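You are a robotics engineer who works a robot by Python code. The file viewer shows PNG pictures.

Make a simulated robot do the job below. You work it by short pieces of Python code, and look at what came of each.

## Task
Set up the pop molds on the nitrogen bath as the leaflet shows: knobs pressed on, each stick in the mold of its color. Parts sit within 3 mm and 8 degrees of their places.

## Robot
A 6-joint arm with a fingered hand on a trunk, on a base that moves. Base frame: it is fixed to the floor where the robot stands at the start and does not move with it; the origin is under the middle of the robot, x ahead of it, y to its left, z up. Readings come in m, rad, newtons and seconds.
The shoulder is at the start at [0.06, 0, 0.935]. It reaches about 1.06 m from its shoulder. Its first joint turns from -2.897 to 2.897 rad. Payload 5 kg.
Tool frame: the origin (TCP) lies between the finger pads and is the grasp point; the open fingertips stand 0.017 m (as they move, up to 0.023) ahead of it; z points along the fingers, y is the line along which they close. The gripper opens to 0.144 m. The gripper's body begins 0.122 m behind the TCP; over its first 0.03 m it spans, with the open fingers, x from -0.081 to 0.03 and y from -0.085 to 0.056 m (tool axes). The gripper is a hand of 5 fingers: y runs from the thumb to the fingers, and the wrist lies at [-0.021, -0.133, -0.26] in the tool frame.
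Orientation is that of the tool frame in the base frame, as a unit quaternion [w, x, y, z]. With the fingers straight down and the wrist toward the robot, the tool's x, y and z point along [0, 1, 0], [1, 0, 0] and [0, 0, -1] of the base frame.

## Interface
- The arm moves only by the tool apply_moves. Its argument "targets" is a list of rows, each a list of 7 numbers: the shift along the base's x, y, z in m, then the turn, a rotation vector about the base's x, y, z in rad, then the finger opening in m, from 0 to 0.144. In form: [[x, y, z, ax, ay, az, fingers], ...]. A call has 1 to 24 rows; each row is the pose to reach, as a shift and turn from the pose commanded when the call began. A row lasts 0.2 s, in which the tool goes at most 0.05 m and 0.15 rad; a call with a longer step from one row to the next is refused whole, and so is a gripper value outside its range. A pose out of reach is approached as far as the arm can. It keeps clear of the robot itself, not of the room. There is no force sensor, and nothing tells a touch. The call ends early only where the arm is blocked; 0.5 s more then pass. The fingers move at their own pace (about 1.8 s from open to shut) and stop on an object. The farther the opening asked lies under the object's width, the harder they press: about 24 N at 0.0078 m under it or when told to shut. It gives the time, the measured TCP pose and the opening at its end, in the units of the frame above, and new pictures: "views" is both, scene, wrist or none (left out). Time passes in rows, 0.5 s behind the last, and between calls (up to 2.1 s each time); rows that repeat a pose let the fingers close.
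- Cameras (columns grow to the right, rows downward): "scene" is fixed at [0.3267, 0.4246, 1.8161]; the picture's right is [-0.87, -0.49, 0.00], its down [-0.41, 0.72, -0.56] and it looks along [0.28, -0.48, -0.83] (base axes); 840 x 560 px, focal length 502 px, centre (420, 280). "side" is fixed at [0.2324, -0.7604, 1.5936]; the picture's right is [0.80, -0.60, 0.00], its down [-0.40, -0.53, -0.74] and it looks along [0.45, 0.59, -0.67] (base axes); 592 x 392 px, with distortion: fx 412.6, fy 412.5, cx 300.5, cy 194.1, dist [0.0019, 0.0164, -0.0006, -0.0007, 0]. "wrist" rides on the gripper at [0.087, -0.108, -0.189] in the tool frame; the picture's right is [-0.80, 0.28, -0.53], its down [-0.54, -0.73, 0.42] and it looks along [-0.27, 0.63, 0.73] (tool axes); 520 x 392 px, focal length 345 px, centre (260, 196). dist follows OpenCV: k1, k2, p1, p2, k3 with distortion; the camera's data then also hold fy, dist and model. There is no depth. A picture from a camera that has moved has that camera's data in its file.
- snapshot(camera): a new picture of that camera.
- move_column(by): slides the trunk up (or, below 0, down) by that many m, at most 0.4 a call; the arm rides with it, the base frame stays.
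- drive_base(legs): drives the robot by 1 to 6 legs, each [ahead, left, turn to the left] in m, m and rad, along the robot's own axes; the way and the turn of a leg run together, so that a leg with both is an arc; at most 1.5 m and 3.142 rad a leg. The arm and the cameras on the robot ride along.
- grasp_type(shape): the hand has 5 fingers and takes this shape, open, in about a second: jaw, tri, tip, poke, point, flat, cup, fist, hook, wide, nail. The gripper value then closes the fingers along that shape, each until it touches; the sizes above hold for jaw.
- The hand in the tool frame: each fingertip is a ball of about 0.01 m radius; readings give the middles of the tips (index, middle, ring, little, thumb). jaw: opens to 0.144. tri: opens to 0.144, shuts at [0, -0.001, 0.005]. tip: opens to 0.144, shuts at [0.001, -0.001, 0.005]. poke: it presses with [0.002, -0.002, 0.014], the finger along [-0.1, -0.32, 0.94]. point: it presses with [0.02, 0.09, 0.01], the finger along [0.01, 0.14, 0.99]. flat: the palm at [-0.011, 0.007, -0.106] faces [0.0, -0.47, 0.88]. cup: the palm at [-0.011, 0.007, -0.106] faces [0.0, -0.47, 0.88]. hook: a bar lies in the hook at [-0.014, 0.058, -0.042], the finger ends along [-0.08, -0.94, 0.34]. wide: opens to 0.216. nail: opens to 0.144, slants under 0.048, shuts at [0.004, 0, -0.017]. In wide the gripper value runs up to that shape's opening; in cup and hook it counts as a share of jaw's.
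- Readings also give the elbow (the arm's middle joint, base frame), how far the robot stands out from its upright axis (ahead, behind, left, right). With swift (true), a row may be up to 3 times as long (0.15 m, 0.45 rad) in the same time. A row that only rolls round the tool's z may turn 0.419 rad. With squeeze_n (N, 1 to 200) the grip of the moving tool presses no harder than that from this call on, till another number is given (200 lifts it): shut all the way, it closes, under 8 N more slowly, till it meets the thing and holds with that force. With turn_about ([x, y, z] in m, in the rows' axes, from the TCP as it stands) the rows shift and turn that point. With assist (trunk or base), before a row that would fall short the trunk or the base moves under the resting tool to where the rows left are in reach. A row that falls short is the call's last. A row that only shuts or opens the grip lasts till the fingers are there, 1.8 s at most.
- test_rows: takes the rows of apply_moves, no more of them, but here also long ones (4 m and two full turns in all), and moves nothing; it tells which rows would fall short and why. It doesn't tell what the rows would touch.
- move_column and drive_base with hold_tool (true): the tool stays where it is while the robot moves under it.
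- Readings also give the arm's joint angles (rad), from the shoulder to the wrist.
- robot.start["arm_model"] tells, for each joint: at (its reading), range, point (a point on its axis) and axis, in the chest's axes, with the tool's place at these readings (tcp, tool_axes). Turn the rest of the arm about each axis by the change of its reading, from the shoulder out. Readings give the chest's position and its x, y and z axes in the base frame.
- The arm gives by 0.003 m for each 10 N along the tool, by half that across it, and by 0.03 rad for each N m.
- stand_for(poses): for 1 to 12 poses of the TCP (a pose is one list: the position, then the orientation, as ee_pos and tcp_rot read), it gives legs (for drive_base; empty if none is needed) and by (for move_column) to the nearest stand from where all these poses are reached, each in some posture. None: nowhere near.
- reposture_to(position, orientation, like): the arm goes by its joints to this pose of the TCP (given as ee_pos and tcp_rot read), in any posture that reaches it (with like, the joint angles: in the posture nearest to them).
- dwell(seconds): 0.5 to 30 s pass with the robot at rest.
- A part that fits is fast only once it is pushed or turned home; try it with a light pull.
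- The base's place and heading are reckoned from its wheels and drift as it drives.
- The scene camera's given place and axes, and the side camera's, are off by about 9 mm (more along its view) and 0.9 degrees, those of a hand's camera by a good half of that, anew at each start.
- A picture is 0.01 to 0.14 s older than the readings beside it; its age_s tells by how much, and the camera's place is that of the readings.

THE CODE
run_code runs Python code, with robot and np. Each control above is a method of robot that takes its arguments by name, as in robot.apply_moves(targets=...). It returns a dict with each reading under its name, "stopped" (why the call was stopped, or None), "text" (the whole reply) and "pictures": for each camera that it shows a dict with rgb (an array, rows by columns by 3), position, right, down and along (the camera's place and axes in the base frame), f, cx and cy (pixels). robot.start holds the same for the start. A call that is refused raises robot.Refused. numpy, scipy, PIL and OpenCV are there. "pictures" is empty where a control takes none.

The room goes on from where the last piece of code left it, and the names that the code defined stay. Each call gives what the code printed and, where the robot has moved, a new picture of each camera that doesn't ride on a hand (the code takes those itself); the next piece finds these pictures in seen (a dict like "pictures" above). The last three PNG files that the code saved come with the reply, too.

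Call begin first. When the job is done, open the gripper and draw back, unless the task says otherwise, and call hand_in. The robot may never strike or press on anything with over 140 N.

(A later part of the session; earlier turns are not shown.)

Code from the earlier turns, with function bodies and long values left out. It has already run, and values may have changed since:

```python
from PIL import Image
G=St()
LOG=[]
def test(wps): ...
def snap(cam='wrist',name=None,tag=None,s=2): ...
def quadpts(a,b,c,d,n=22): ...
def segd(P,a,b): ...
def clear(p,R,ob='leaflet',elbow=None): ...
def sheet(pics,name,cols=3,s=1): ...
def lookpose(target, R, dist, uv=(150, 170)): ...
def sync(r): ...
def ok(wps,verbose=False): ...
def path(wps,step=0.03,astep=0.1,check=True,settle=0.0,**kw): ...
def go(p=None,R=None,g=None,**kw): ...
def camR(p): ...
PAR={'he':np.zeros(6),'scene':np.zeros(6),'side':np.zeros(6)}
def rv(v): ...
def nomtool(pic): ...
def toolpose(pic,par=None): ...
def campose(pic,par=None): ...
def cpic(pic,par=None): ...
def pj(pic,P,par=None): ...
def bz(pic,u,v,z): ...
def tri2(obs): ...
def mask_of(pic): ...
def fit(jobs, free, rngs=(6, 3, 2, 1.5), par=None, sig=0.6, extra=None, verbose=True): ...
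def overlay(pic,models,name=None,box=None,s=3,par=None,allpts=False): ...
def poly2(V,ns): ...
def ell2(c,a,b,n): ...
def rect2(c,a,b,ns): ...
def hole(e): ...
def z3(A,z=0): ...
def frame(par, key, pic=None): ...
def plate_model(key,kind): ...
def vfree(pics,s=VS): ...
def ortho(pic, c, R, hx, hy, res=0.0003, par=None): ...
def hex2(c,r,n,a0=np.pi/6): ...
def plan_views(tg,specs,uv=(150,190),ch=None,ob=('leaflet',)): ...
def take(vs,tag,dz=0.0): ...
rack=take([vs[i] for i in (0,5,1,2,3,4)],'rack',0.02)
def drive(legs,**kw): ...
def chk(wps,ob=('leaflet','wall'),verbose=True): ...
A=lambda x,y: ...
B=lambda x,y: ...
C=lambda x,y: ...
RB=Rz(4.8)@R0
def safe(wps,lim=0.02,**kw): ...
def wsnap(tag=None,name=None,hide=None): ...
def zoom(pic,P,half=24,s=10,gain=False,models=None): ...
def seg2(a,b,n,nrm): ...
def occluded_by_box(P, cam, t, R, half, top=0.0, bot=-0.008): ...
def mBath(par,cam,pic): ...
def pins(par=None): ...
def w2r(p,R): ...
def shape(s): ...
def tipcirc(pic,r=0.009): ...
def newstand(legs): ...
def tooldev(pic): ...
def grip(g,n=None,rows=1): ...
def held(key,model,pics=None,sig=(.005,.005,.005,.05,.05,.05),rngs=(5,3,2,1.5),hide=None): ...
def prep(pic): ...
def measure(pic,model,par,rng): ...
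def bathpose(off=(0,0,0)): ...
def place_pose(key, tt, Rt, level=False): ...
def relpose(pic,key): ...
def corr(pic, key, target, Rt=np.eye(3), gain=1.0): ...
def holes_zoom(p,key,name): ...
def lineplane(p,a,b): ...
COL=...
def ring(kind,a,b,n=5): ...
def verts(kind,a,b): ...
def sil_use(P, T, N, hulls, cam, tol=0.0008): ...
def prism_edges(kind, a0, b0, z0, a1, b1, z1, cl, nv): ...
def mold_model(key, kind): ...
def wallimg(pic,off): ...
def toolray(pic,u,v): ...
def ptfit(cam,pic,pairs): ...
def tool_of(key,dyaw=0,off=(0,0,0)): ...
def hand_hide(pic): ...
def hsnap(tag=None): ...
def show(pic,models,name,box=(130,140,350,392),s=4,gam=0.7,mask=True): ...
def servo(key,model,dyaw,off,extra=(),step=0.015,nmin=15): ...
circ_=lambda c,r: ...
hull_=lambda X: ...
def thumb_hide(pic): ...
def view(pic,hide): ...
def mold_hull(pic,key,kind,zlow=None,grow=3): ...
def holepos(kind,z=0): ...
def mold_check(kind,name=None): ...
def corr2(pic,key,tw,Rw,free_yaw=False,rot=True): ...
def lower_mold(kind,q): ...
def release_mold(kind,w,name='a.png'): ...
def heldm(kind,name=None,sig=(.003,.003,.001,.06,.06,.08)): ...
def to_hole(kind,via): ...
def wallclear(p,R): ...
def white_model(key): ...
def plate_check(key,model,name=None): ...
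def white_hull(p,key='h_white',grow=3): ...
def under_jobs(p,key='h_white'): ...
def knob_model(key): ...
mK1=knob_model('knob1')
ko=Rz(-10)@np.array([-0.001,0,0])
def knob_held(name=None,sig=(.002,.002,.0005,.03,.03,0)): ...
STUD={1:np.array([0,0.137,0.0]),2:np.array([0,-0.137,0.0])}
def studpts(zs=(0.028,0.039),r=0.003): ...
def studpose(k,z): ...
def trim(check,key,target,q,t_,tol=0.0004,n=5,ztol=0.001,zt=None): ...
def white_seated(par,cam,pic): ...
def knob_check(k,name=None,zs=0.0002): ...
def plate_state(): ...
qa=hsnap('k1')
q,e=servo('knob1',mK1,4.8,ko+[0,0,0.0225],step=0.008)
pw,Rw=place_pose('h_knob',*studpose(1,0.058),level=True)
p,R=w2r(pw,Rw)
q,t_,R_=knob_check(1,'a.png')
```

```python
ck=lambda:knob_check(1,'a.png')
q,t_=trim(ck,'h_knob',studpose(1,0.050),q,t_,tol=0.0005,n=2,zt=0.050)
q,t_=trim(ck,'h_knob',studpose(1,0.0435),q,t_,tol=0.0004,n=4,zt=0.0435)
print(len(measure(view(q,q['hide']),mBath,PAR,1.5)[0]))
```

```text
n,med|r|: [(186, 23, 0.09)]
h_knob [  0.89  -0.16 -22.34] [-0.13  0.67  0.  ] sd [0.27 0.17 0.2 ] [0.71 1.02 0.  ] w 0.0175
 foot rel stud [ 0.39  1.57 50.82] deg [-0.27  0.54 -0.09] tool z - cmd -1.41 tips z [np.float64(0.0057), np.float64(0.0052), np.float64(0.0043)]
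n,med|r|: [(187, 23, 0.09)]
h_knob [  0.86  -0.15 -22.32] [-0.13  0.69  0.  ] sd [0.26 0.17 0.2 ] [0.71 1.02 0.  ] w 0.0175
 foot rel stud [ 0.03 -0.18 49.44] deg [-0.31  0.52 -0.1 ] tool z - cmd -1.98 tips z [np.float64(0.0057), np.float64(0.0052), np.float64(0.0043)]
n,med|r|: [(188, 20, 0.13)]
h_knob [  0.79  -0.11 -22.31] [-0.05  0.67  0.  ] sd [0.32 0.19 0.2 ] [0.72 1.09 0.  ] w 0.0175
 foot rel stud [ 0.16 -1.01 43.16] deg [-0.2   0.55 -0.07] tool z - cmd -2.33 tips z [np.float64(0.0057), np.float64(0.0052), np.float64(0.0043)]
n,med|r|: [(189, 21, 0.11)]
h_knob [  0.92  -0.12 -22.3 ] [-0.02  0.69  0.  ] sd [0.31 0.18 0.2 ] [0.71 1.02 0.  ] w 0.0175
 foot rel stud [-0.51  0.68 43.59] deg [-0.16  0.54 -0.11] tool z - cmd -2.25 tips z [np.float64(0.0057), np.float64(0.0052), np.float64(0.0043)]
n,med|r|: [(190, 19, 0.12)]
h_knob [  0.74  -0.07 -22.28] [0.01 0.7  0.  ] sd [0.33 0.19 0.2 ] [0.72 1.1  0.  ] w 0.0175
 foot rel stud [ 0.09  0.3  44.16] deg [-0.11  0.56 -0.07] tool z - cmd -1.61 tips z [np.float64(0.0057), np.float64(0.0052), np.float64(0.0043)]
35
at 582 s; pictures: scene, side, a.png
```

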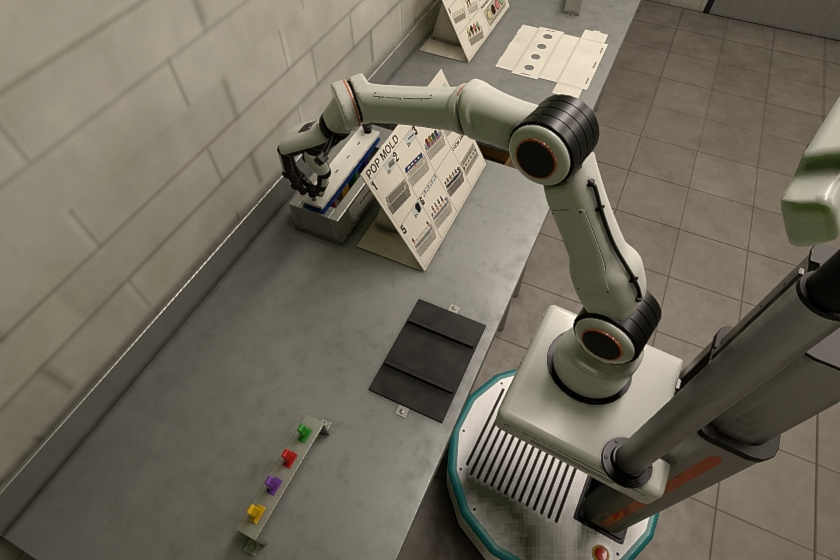

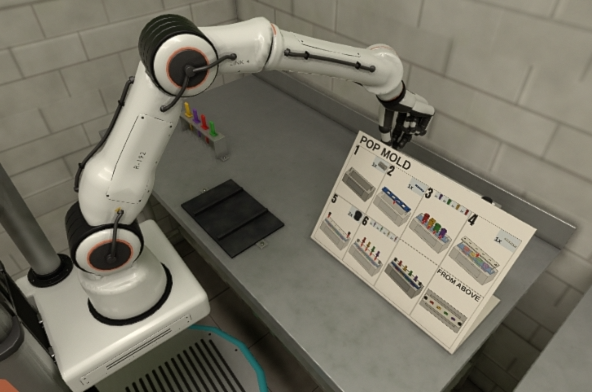

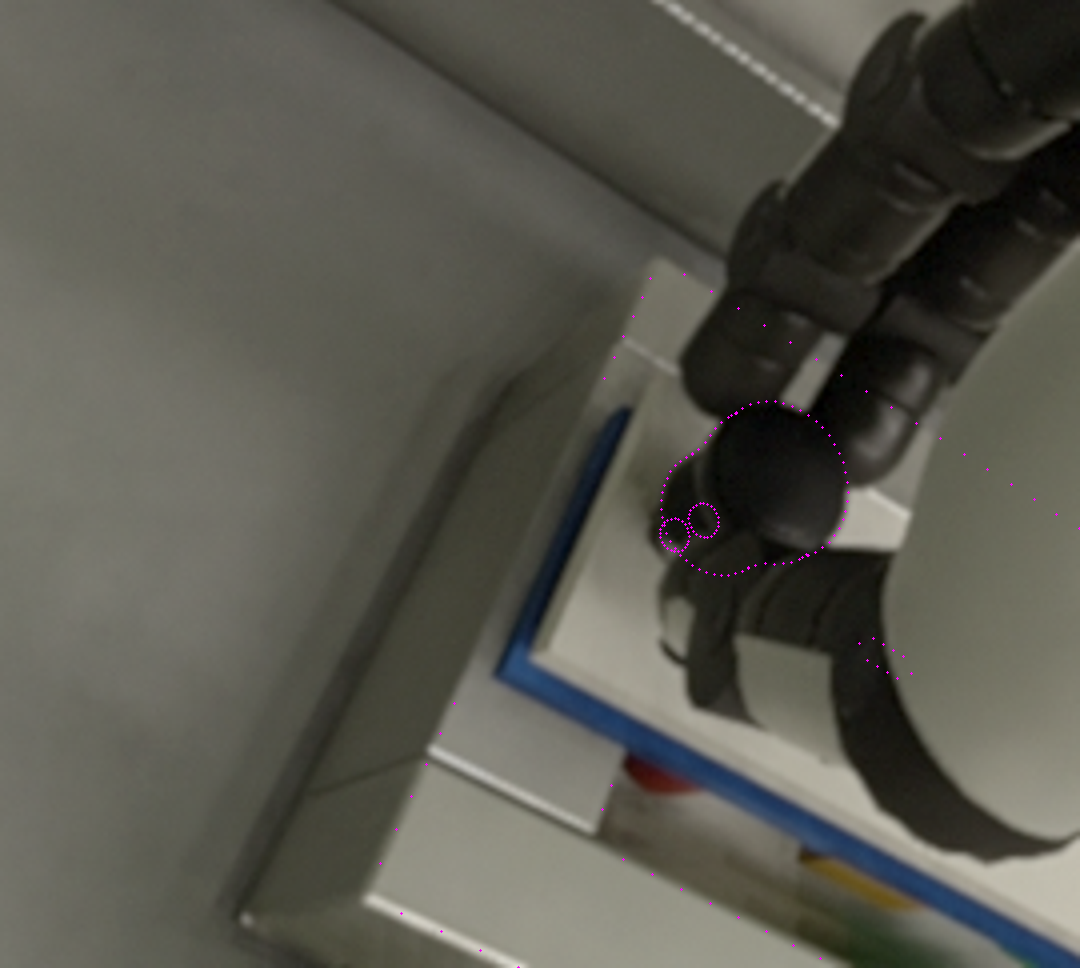

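```python
for i in range(7):
    dxy=np.clip(-0.4*(frame(PAR,'bath')[1]@t_)[:2],-0.0004,0.0004)
    go(G.p+[dxy[0],dxy[1],-0.002],step=0.001,settle=0.6,quiet=True)
    q,t_,R_=knob_check(1,'a.png',zs=0.0004)
    give=toolpose(q)[0][2]-q['cp'][2]
    if give>-0.0003 or t_[2]<0.0295: break
```

```text
n,med|r|: [(191, 22, 0.13)]
h_knob [  0.74  -0.03 -22.21] [0.09 0.85 0.  ] sd [0.39 0.23 0.38] [0.72 1.06 0.  ] w 0.0175
 foot rel stud [-0.3   0.39 41.83] deg [-0.05  0.69 -0.11] tool z - cmd -2.01 tips z [np.float64(0.0057), np.float64(0.0052), np.float64(0.0043)]
n,med|r|: [(192, 21, 0.36)]
h_knob [ -0.1    0.3  -22.18] [0.36 0.81 0.  ] sd [0.42 0.26 0.39] [0.76 1.08 0.  ] w 0.0175
 foot rel stud [-0.93  0.24 40.48] deg [ 0.21  0.66 -0.08] tool z - cmd -1.39 tips z [np.float64(0.0057), np.float64(0.0052), np.float64(0.0043)]
n,med|r|: [(193, 14, 0.28)]
h_knob [ -0.16   0.34 -22.13] [0.17 1.1  0.  ] sd [0.45 0.34 0.39] [0.97 1.11 0.  ] w 0.017
 foot rel stud [ 0.03  0.27 37.85] deg [ 0.05  0.96 -0.13] tool z - cmd -2.06 tips z [np.float64(0.0057), np.float64(0.0046), np.float64(0.0043)]
n,med|r|: [(194, 10, 0.1)]
h_knob [  0.55  -0.12 -22.07] [0.29 1.28 0.  ] sd [0.41 0.38 0.38] [1.04 1.1  0.  ] w 0.0172
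 foot rel stud [ 0.31  0.45 36.75] deg [ 0.14  1.11 -0.1 ] tool z - cmd -1.24 tips z [np.float64(0.0061), np.float64(0.0046), np.float64(0.0036)]
n,med|r|: [(195, 9, 0.07)]
h_knob [  0.65  -0.1  -22.09] [0.4  1.27 0.  ] sd [0.42 0.39 0.39] [1.07 1.1  0.  ] w 0.0172
 foot rel stud [ 0.03  0.09 35.44] deg [ 0.28  1.1  -0.15] tool z - cmd -0.52 tips z [np.float64(0.0061), np.float64(0.0046), np.float64(0.0036)]
n,med|r|: [(196, 7, 0.06)]
h_knob [  0.86  -0.33 -22.09] [0.38 1.2  0.  ] sd [0.42 0.4  0.39] [1.11 1.1  0.  ] w 0.0174
 foot rel stud [ 0.65 -0.64 32.55] deg [ 0.25  1.06 -0.1 ] tool z - cmd -1.41 tips z [np.float64(0.0061), np.float64(0.0054), np.float64(0.0041)]
n,med|r|: [(197, 7, 0.12)]
h_knob [  1.19  -0.34 -22.08] [0.48 1.25 0.  ] sd [0.51 0.43 0.39] [1.11 1.13 0.  ] w 0.0173
 foot rel stud [ 0.82 -0.47 29.71] deg [ 0.34  1.12 -0.14] tool z - cmd -2.26 tips z [np.float64(0.0061), np.float64(0.0054), np.float64(0.0043)]
at 591 s; pictures: scene, side, a.png
```

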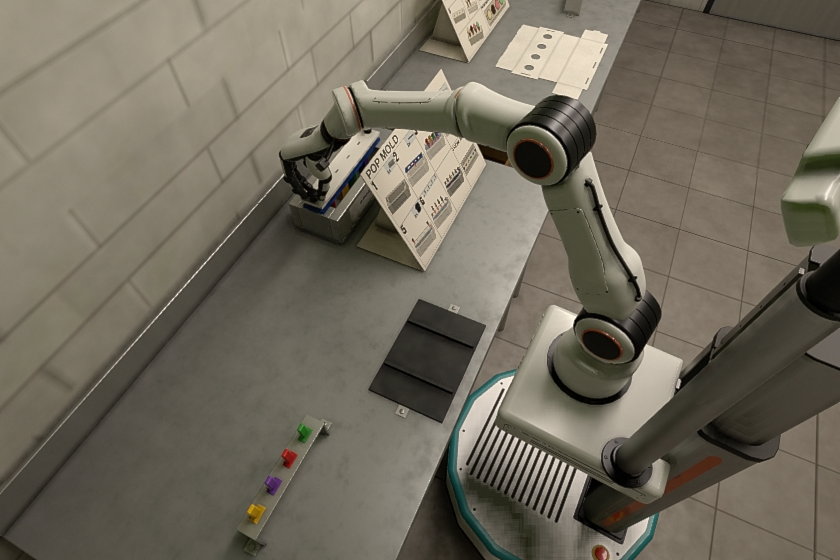

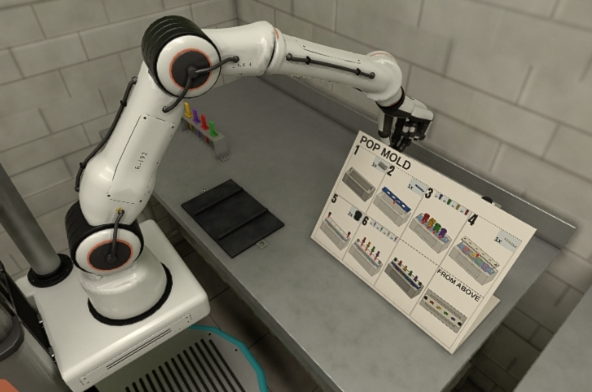

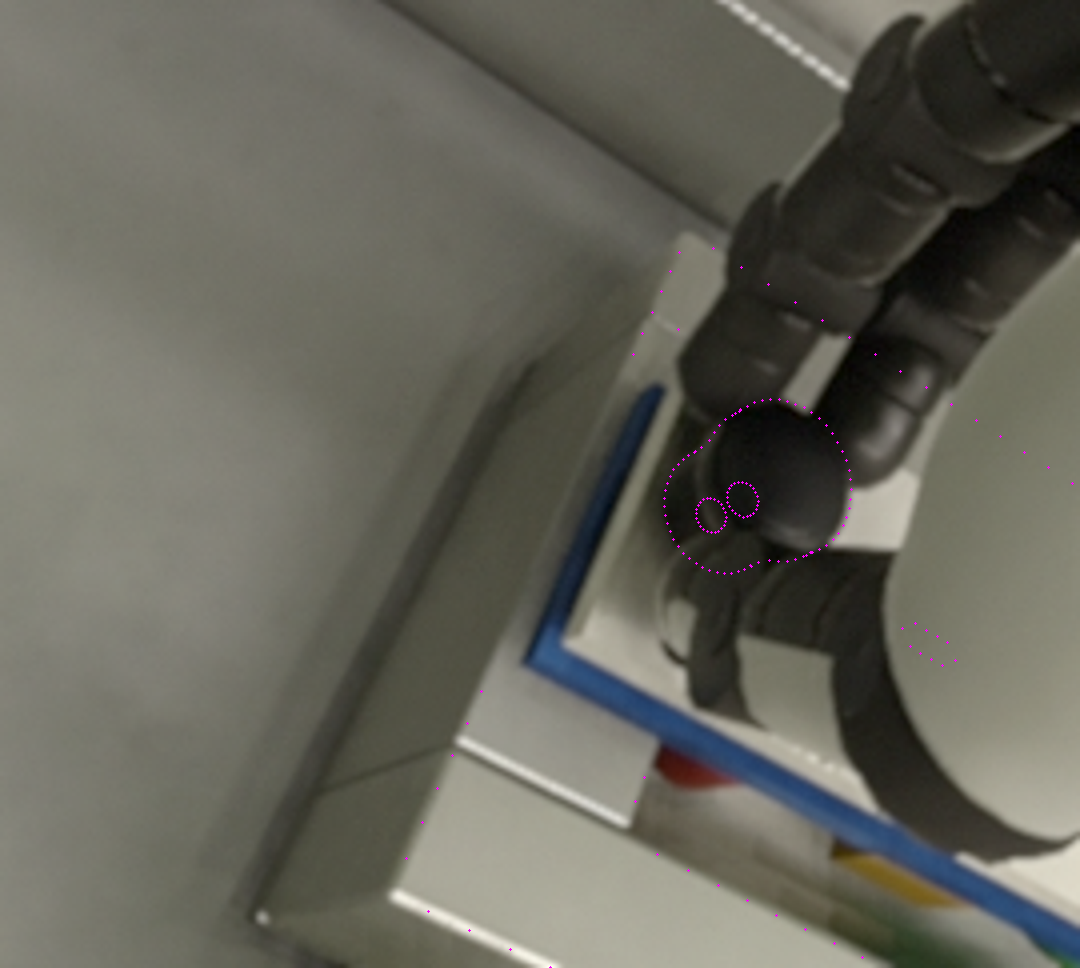

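```python
grip(0,20,2)
for i in range(6):
    go(G.p+[0,0,-0.0018],step=0.001,settle=0.6,quiet=True)
    print(np.round((np.array(G.last['ee_pos'])-G.p)*1000,2),G.last['ee_pos'])
    q,t_,R_=knob_check(1,'a.png',zs=0.0006)
    give=toolpose(q)[0][2]-q['cp'][2]
    if give>0.0048: break
```

```text
w 0.0161 tips [[0.013, 0.0176, 0.0061], [-0.0136, 0.0184, 0.005], [-0.0352, -0.0054, -0.0927], [-0.0523, -0.0079, -0.1001], [-0.0006, -0.0191, 0.0039]] [-0.0011 -0.0009 -0.0018]
[-0.49  0.01 -0.31] [0.9668, -0.1939, 0.9465]
n,med|r|: [(198, 5, 0.12)]
h_knob [  1.57  -0.39 -22.03] [0.5  1.32 0.  ] sd [0.59 0.48 0.57] [1.12 1.13 0.  ] w 0.0161
 foot rel stud [ 1.18 -0.26 28.87] deg [ 0.38  1.2  -0.16] tool z - cmd -1.35 tips z [np.float64(0.0061), np.float64(0.005), np.float64(0.0039)]
[-0.69  0.41  1.29] [0.9666, -0.1935, 0.9463]
n,med|r|: [(199, 6, 0.17)]
h_knob [  1.92  -0.5  -21.97] [0.58 1.36 0.  ] sd [0.57 0.48 0.57] [1.12 1.13 0.  ] w 0.0163
 foot rel stud [ 1.45  0.13 28.76] deg [ 0.44  1.1  -0.15] tool z - cmd 0.28 tips z [np.float64(0.0061), np.float64(0.005), np.float64(0.0039)]
[-0.59  0.41  2.99] [0.9667, -0.1935, 0.9462]
n,med|r|: [(200, 6, 0.18)]
h_knob [  1.92  -0.51 -21.96] [0.64 1.35 0.  ] sd [0.57 0.48 0.57] [1.12 1.13 0.  ] w 0.0163
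 foot rel stud [ 1.53  0.04 28.57] deg [ 0.53  1.08 -0.11] tool z - cmd 1.87 tips z [np.float64(0.0061), np.float64(0.005), np.float64(0.0039)]
[-0.49  0.31  4.59] [0.9668, -0.1936, 0.946]
n,med|r|: [(201, 6, 0.17)]
h_knob [  1.88  -0.56 -21.94] [0.71 1.34 0.  ] sd [0.57 0.48 0.57] [1.12 1.13 0.  ] w 0.0163
 foot rel stud [ 1.57 -0.03 28.43] deg [ 0.58  0.94 -0.12] tool z - cmd 3.51 tips z [np.float64(0.0061), np.float64(0.005), np.float64(0.0039)]
[-1.49 -0.39  5.09] [0.9658, -0.1943, 0.9447]
n,med|r|: [(202, 6, 0.2)]
h_knob [  1.75  -0.65 -21.93] [0.79 1.32 0.  ] sd [0.59 0.48 0.57] [1.12 1.13 0.  ] w 0.0163
 foot rel stud [ 1.73 -0.48 27.68] deg [ 0.54  0.77 -0.14] tool z - cmd 4.55 tips z [np.float64(0.0054), np.float64(0.005), np.float64(0.0041)]
[-1.59 -0.49  6.79] [0.9657, -0.1944, 0.9446]
n,med|r|: [(203, 5, 0.19)]
h_knob [  1.93  -0.57 -21.91] [0.8  1.35 0.  ] sd [0.58 0.48 0.57] [1.12 1.13 0.  ] w 0.016
 foot rel stud [ 1.83 -0.46 27.6 ] deg [ 0.53  0.75 -0.12] tool z - cmd 6.24 tips z [np.float64(0.0067), np.float64(0.005), np.float64(0.0037)]
at 598 s; pictures: scene, side, a.png
```

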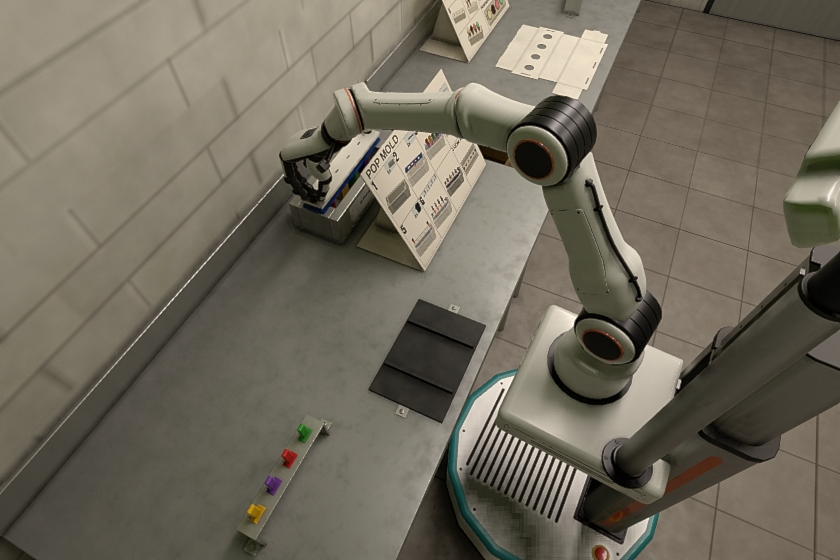

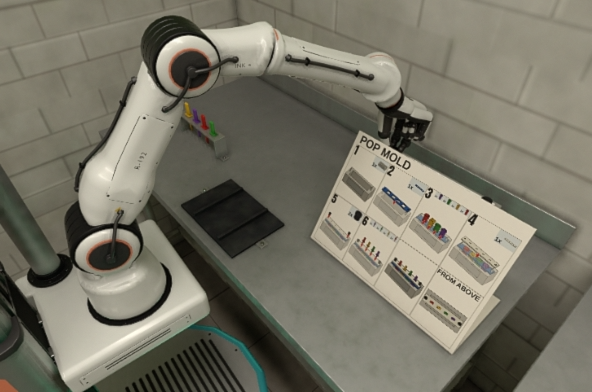

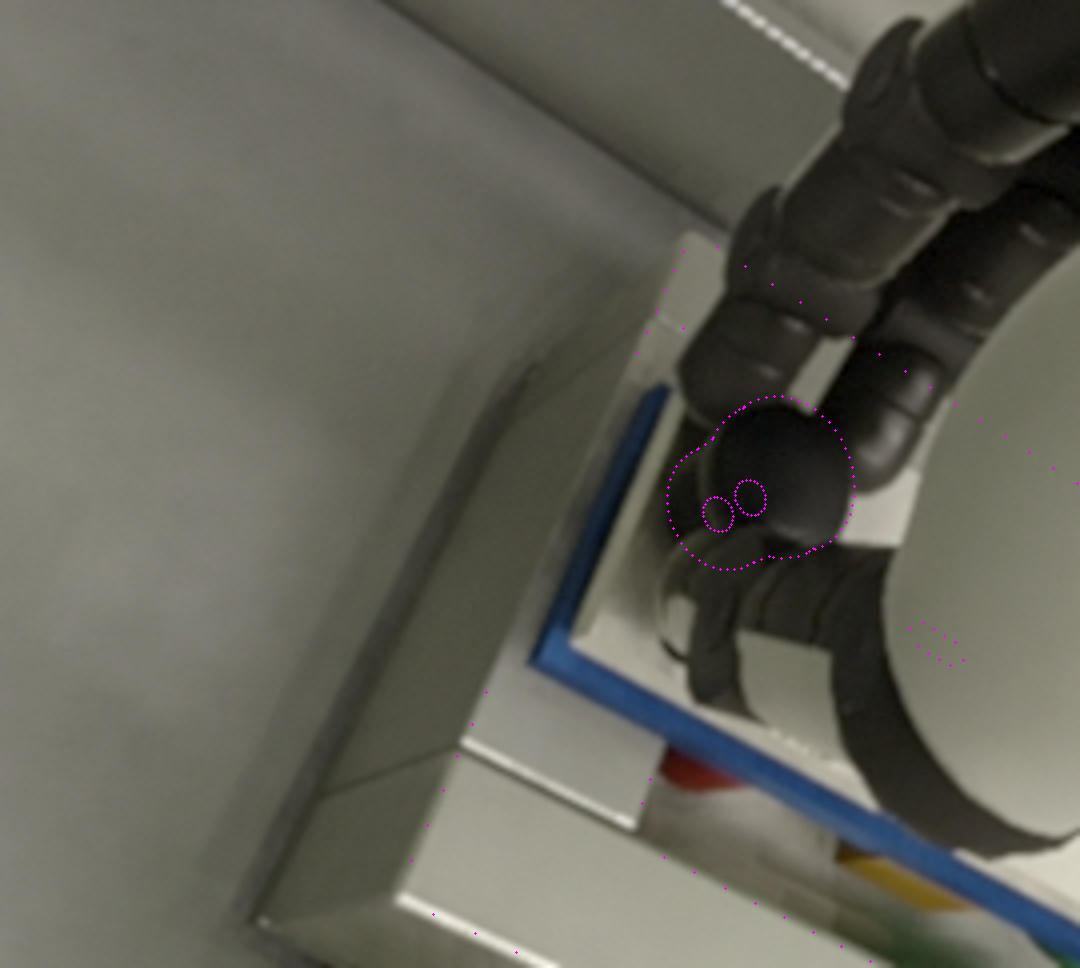

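```python
go(G.p+[0,0,0.0075],step=0.002,settle=0.6,quiet=True)
print(np.round((np.array(G.last['ee_pos'])-G.p)*1000,2),G.last['ee_pos'])
for i in range(3):
    go(G.p+[0,0,0.0015],step=0.001,settle=0.6,quiet=True)
    print(np.round((np.array(G.last['ee_pos'])-G.p)*1000,2),G.last['ee_pos'])
    q,t_,R_=knob_check(1,'a.png',zs=0.0006)
    if t_[2]>0.0298: break
```

```text
[-0.59  0.11  0.69] [0.9667, -0.1938, 0.946]
[-0.59  0.21 -0.71] [0.9667, -0.1937, 0.9461]
n,med|r|: [(204, 4, 0.09)]
h_knob [  1.62  -0.44 -21.95] [0.8 1.3 0. ] sd [0.61 0.48 0.57] [1.12 1.13 0.  ] w 0.0154
 foot rel stud [ 1.08  0.06 28.89] deg [ 0.76  1.   -0.1 ] tool z - cmd -1.41 tips z [np.float64(0.0065), np.float64(0.005), np.float64(0.0037)]
[-0.59  0.21 -2.01] [0.9667, -0.1937, 0.9463]
n,med|r|: [(205, 3, 0.02)]
h_knob [  1.43  -0.3  -21.98] [0.79 1.27 0.  ] sd [0.61 0.5  0.57] [1.13 1.13 0.  ] w 0.0153
 foot rel stud [ 0.91  0.26 29.05] deg [ 0.74  1.07 -0.1 ] tool z - cmd -2.72 tips z [np.float64(0.0065), np.float64(0.005), np.float64(0.0037)]
[-0.19  0.61 -3.21] [0.9671, -0.1933, 0.9466]
n,med|r|: [(206, 3, 0.16)]
h_knob [  1.6   -0.16 -21.97] [0.78 1.3  0.  ] sd [0.61 0.51 0.57] [1.13 1.13 0.  ] w 0.0157
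 foot rel stud [ 1.07  0.58 29.38] deg [ 0.73  1.1  -0.11] tool z - cmd -3.9 tips z [np.float64(0.0065), np.float64(0.005), np.float64(0.0037)]
at 603 s; pictures: scene, side, a.png
```

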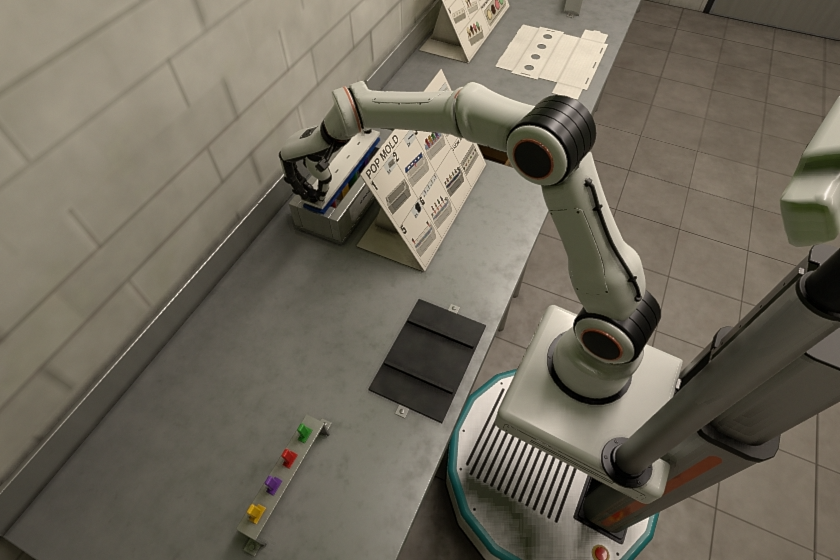

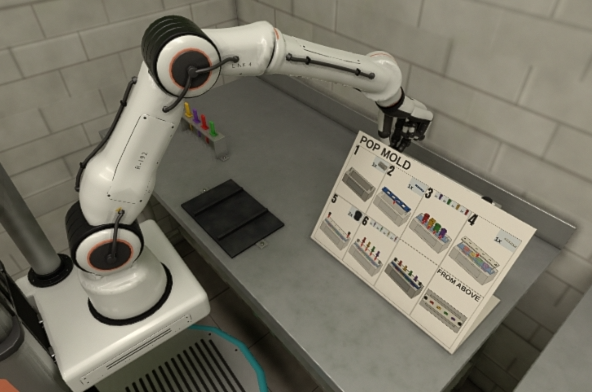

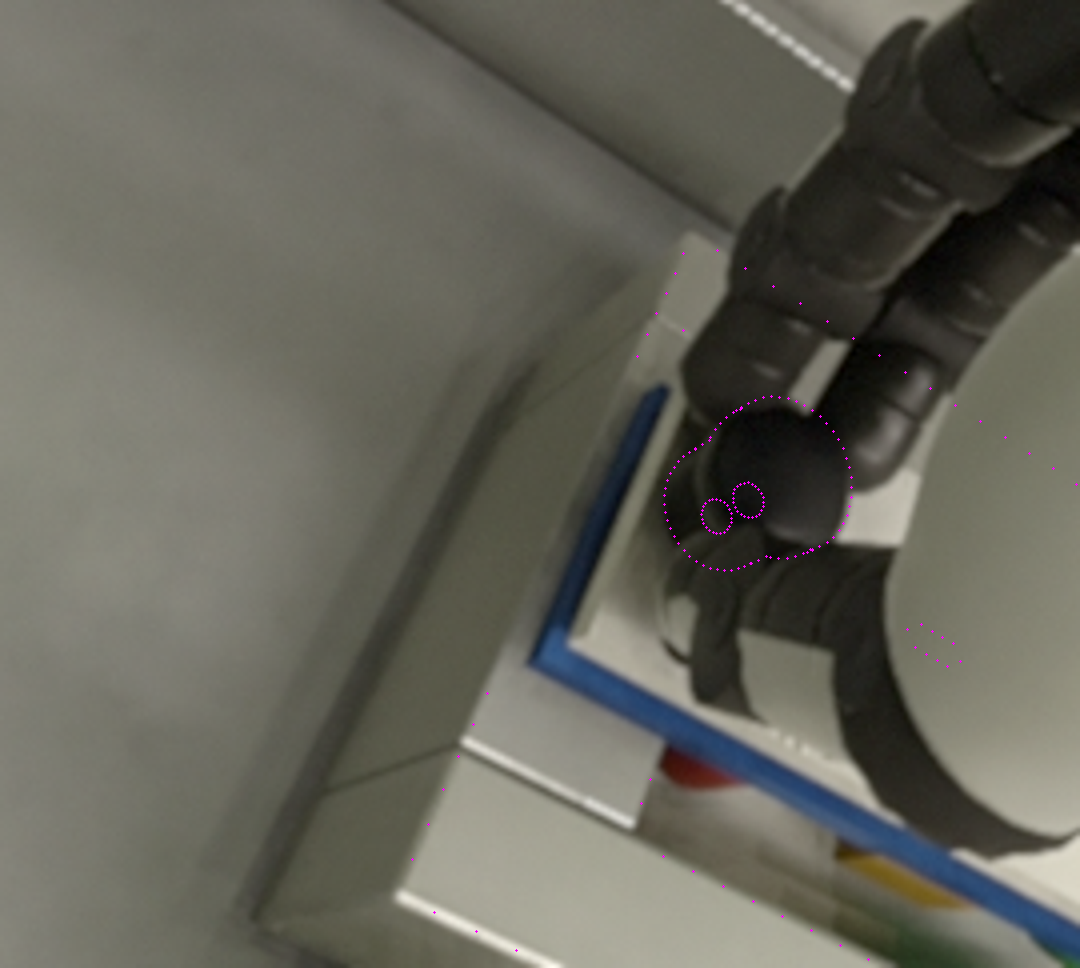

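```python
go(G.p+[0,0,0.0018],step=0.001,settle=0.8,quiet=True)
d=(np.array(G.last['ee_pos'])-G.p);print(np.round(d*1000,2),G.last['ee_pos'])
q,t_,R_=knob_check(1,None,zs=0.0006)
if d[2]<-0.004:
    go(G.p+[0,0,-0.0055],step=0.002,settle=0.6,quiet=True);print(np.round((np.array(G.last['ee_pos'])-G.p)*1000,2))
    grip(0.042,20,2)
    go(G.p+[0,0,0.05],step=0.012,settle=0.2,quiet=True)
    safe([(G.p+[0.004,-0.05,0.01],RB)],step=0.02,settle=0.8)
    q=hsnap('knob1 on');q['occ']=['blue','white']
    PAR['knob1_start']=PAR['knob1'].copy()
    t,R=studpose(1,0.028);PAR['knob1']=np.array([*t,0,0,PAR['bath'][5]])
    kh=hull_([pj(q,np.vstack([z3(verts('red',.015,.015),z) for z in (0,0.024)])@R.T+t)])
    qp=view(q,q['hide']+[kh])
    fit([(qp,white_seated),(qp,mBath)],vfree([q],[0.001,0.001,0.0007]+[0.0015]*3),rngs=(4,2,1.5))
    SD=fit([(q,mK1)],{'knob1':[.002,.002,.001,.05,.05,0]},rngs=(4,2,1.5))
    t,R=relpose(q,'knob1');print(np.round((t-STUD[1])*1000,2),np.degrees(PAR['knob1'][3:]),SD)
    show(q,[mK1,white_seated,mBath],'a.png',(60,150,330,392),4,0.7,False);
```

```text
[-1.19  0.61 -0.61] [0.9661, -0.1933, 0.951]
n,med|r|: [(207, 3, 0.05)]
h_knob [  0.83  -0.64 -22.01] [0.85 1.19 0.  ] sd [0.62 0.5  0.57] [1.13 1.13 0.  ] w 0.0156
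 foot rel stud [ 0.49 -0.23 33.87] deg [ 0.76  0.97 -0.05] tool z - cmd -1.17 tips z [np.float64(0.0065), np.float64(0.005), np.float64(0.0045)]
at 604 s; pictures: scene, side
```

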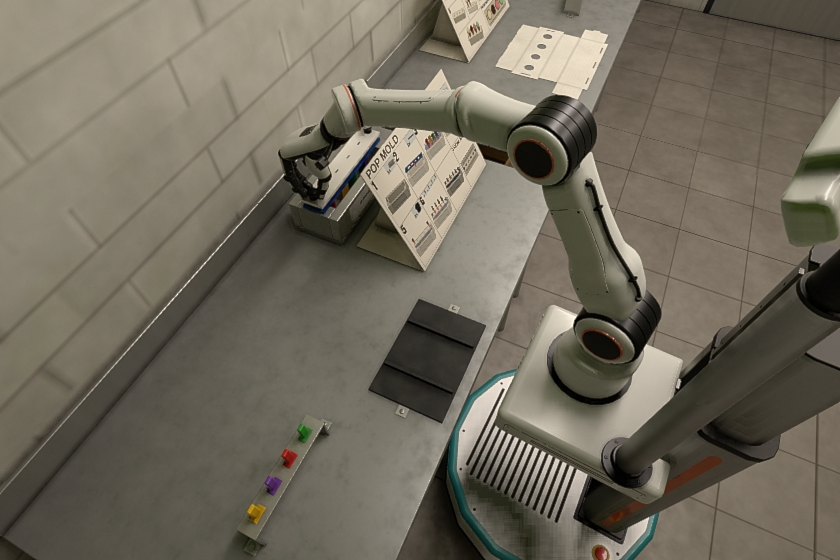

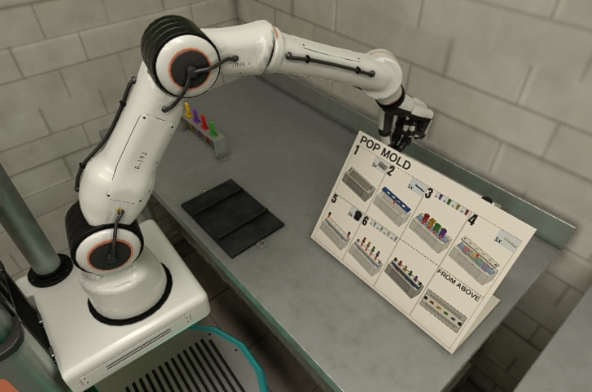

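```python
q=LOG[-1];print(q['id'])
z0=G.p[2]
for i in range(8):
    go(G.p+[0,0,-0.0018],step=0.001,settle=0.4,quiet=True)
    d=(np.array(G.last['ee_pos'])-G.p);print(np.round(d*1000,2),G.last['ee_pos'])
    if d[2]>0.006: break
q,t_,R_=knob_check(1,'a.png',zs=0.0006)
go(G.p+[0,0,d[2]],step=0.002,settle=0.6,quiet=True)
d=(np.array(G.last['ee_pos'])-G.p);print('eased',np.round(d*1000,2),G.last['ee_pos'])
q,t_,R_=knob_check(1,None,zs=0.0006)
```

```text
207
[-0.49 -1.49  0.39] [0.9668, -0.1954, 0.9502]
[-1.29 -0.89  0.09] [0.966, -0.1948, 0.9481]
[-1.39 -0.29  0.39] [0.9659, -0.1942, 0.9466]
[-1.19  0.01  2.09] [0.9661, -0.1939, 0.9465]
[-1.09  0.11  3.59] [0.9662, -0.1938, 0.9462]
[-0.99  0.11  5.29] [0.9663, -0.1938, 0.9461]
[ 0.01 -1.19  5.59] [0.9673, -0.1951, 0.9446]
[-0.09 -1.19  7.29] [0.9672, -0.1951, 0.9445]
n,med|r|: [(208, 6, 0.2)]
h_knob [  1.93  -0.71 -21.89] [0.9  1.32 0.  ] sd [0.58 0.5  0.57] [1.12 1.13 0.  ] w 0.0162
 foot rel stud [ 1.91 -0.81 27.59] deg [ 0.71  0.74 -0.03] tool z - cmd 6.81 tips z [np.float64(0.005), np.float64(0.0048), np.float64(0.0038)]
eased [ 0.01 -0.59  1.1 ] [0.9673, -0.1945, 0.9456]
n,med|r|: [(209, 6, 0.26)]
h_knob [  1.93  -0.08 -21.93] [0.86 1.32 0.  ] sd [0.58 0.49 0.57] [1.12 1.13 0.  ] w 0.0155
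 foot rel stud [ 1.7  -0.17 28.33] deg [ 0.72  1.02 -0.13] tool z - cmd 0.31 tips z [np.float64(0.0043), np.float64(0.0055), np.float64(0.0038)]
at 613 s; pictures: scene, side, a.png
```

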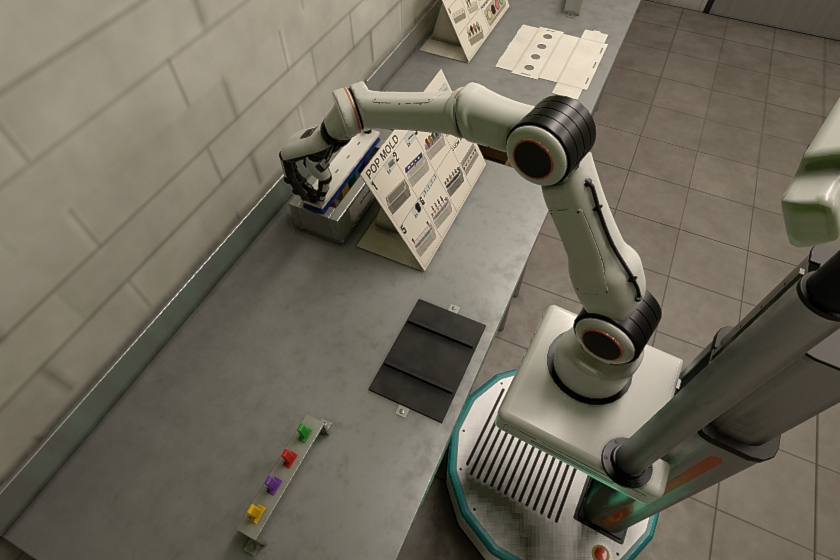

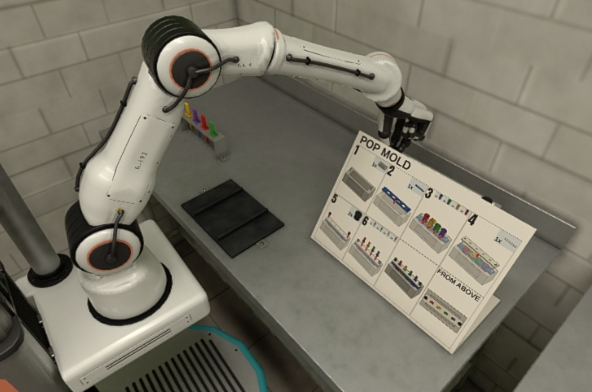

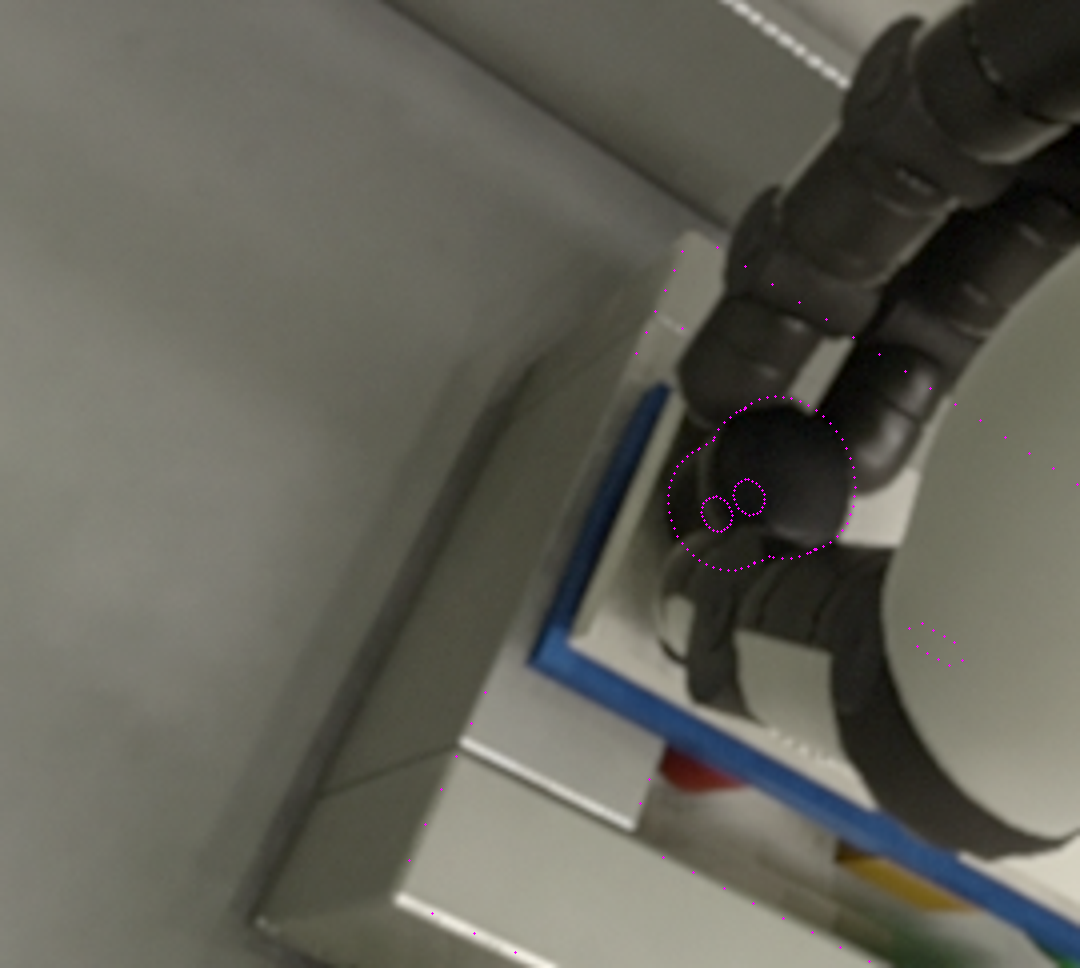

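```python
for dz in (0.002,0.0018):
    go(G.p+[0,0,dz],step=0.001,settle=0.8,quiet=True)
    d=(np.array(G.last['ee_pos'])-G.p);print(np.round(d*1000,2),G.last['ee_pos'])
q,t_,R_=knob_check(1,None,zs=0.0006)
if d[2]<-0.0018:
    go(G.p+[0,0,-0.008],step=0.002,settle=0.6,quiet=True);print(np.round((np.array(G.last['ee_pos'])-G.p)*1000,2))
    go(G.p+[0,0,0.0045],step=0.002,settle=0.6,quiet=True);print(np.round((np.array(G.last['ee_pos'])-G.p)*1000,2))
    grip(0.042,20,2)
    go(G.p+[0,0,0.05],step=0.012,settle=0.2,quiet=True)
    safe([(G.p+[0.004,-0.05,0.01],RB)],step=0.02,settle=0.8)
    q=hsnap('knob1 on');q['occ']=['blue','white']
    PAR['knob1_start']=PAR['knob1'].copy()
    t,R=studpose(1,0.028);PAR['knob1']=np.array([*t,0,0,PAR['bath'][5]])
    kh=hull_([pj(q,np.vstack([z3(verts('red',.015,.015),z) for z in (0,0.024)])@R.T+t)])
    qp=view(q,q['hide']+[kh])
    fit([(qp,white_seated),(qp,mBath)],vfree([q],[0.001,0.001,0.0007]+[0.0015]*3),rngs=(4,2,1.5))
    SD=fit([(q,mK1)],{'knob1':[.002,.002,.001,.05,.05,0]},rngs=(4,2,1.5))
    t,R=relpose(q,'knob1');print(np.round((t-STUD[1])*1000,2),np.degrees(PAR['knob1'][3:]),SD)
    show(q,[mK1,white_seated,mBath],'a.png',(60,150,330,392),4,0.7,False);
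```

```text
[-0.19 -0.49 -0.6 ] [0.9671, -0.1944, 0.9459]
[-0.09 -0.59 -2.2 ] [0.9672, -0.1945, 0.9461]
n,med|r|: [(210, 6, 0.25)]
h_knob [  1.82   0.2  -21.95] [0.85 1.32 0.  ] sd [0.56 0.49 0.57] [1.12 1.13 0.  ] w 0.0154
 foot rel stud [ 1.43  0.13 28.68] deg [ 0.75  1.17 -0.1 ] tool z - cmd -3.11 tips z [np.float64(0.0043), np.float64(0.0055), np.float64(0.005)]
[ 0.11 -0.49  5.1 ]
[ 0.01 -0.49  0.9 ]
w 0.0415 tips [[0.013, 0.031, 0.0052], [-0.0125, 0.0313, 0.005], [-0.0356, -0.0091, -0.0784], [-0.0513, -0.0099, -0.0887], [0.0006, -0.0329, 0.0047]] [-0.0012 -0.0012  0.0003]
min clearances [0.048 0.105 0.067 0.064 0.227 0.167]
t 623.4 pos [ 0.9702 -0.2459  1.0039] dp(mm) [-1.1 -2.  -0.9] dR(deg) [-0.07 -0.25 -0.02] w 0.0418 q [0.244, 0.492, 0.0, 1.333, 0.077, 0.831, -0.7]  
n,med|r|: [(211, 22, 0.07), (211, 56, 0.09)]
n,med|r|: [(211, 67, 0.06)]
[ 0.35  0.19 28.1 ] [-0.2538  0.6321  4.85  ] {'knob1': array([0.0003, 0.0002, 0.0008, 0.0096, 0.016 , 0.    ])}
at 623 s; pictures: scene, side, a.png
```

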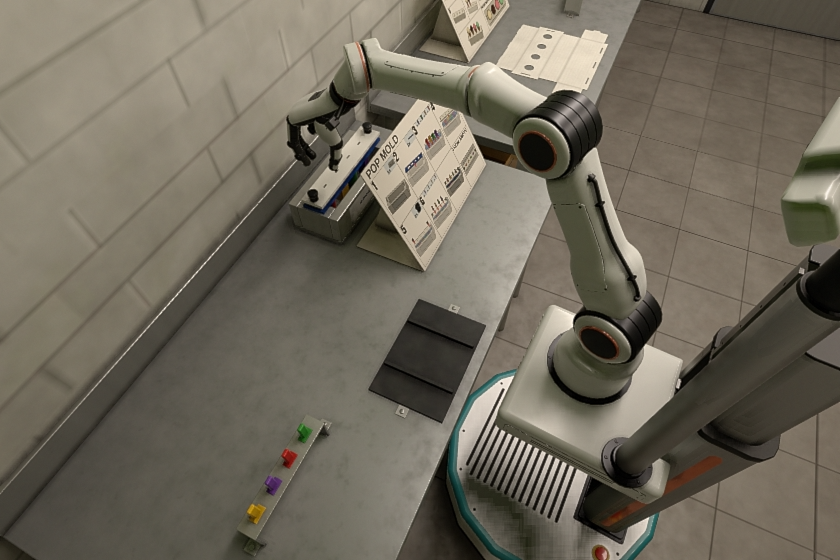

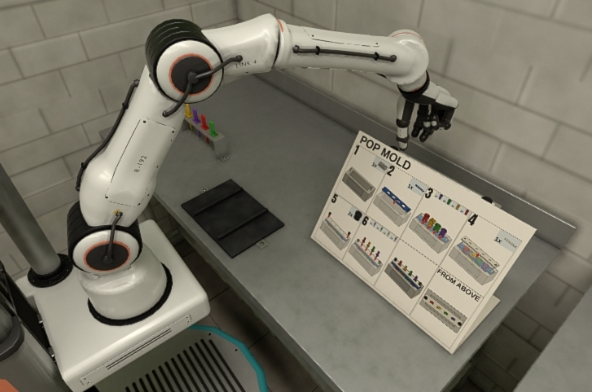

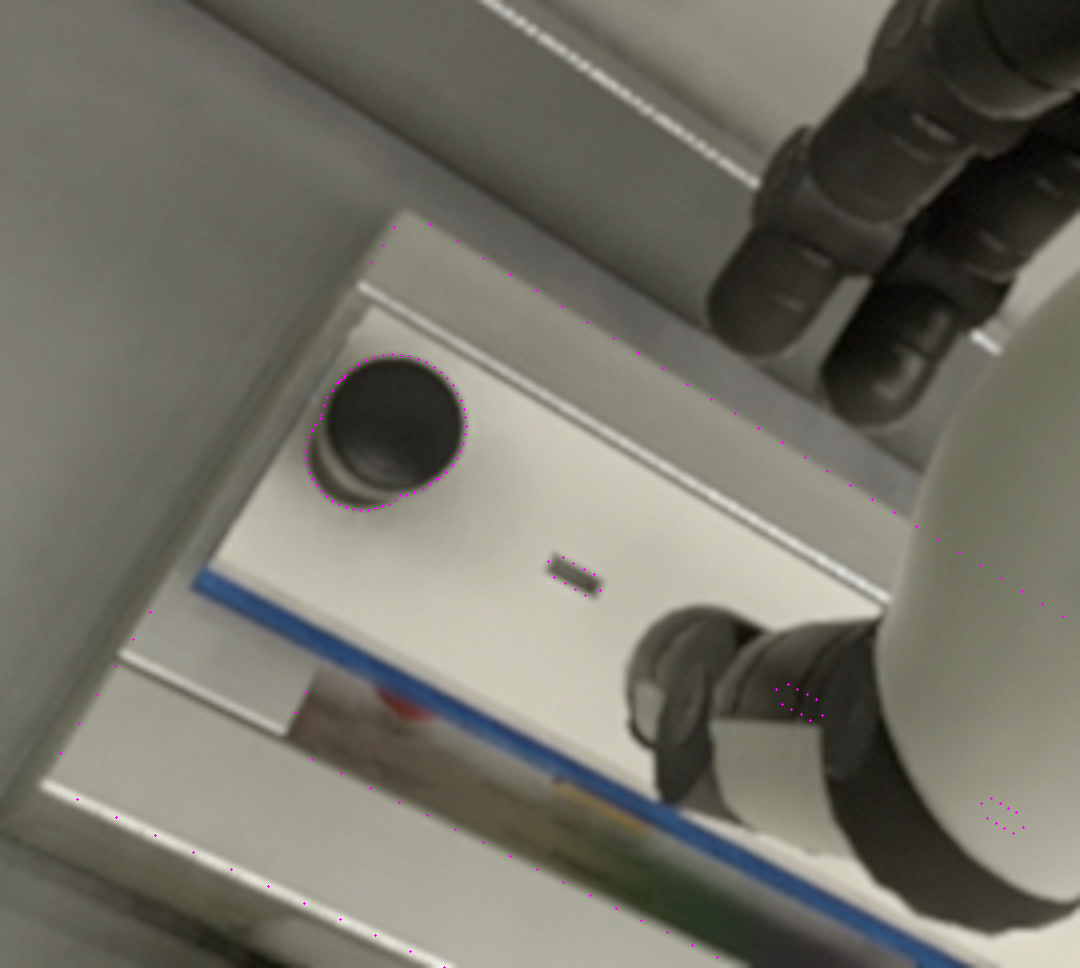

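```python
for p in rack: print(p['id'],np.round(p['ee_pos'],3),np.round(campose(p)[0],3),pj(p,np.array([0.66,0.345,0.88])))
def cr(p,P,hw,hh,s,gam=0.75):
    u,v=pj(p,np.array(P));u=int(u);v=int(v)
    im=Image.fromarray((255*(p['rgb']/255.)**gam).astype(np.uint8)).crop((u-hw,v-hh,u+hw,v+hh)).resize((2*hw*s,2*hh*s),Image.BICUBIC)
    return np.array(im)
ims=[cr(p,[0.66,0.345,0.865],130,110,3) for p in rack]
Image.fromarray(np.hstack(ims[:2])).save('a.png');Image.fromarray(np.hstack(ims[2:4])).save('b.png');Image.fromarray(ims[4]).save('c.png')
print(COL)
```

```text
14 [0.612 0.256 0.994] [0.503 0.332 1.18 ] [136.1642 208.6985]
15 [0.57  0.301 0.994] [0.52  0.424 1.18 ] [136.9156 208.5068]
16 [0.561 0.254 0.99 ] [0.393 0.325 1.129] [133.031  212.0799]
17 [0.722 0.261 1.011] [0.609 0.191 1.197] [130.5776 210.6177]
18 [0.662 0.261 1.008] [0.64  0.343 1.221] [138.4935 205.4861]
{'red': array([ 0.8, -0.4, -0.4]), 'yellow': array([ 0.4,  0.4, -0.8]), 'purple': array([ 0.5, -1. ,  0.5]), 'green': array([-0.45,  0.9 , -0.45])}
at 623 s; pictures: a.png, b.png, c.png
```

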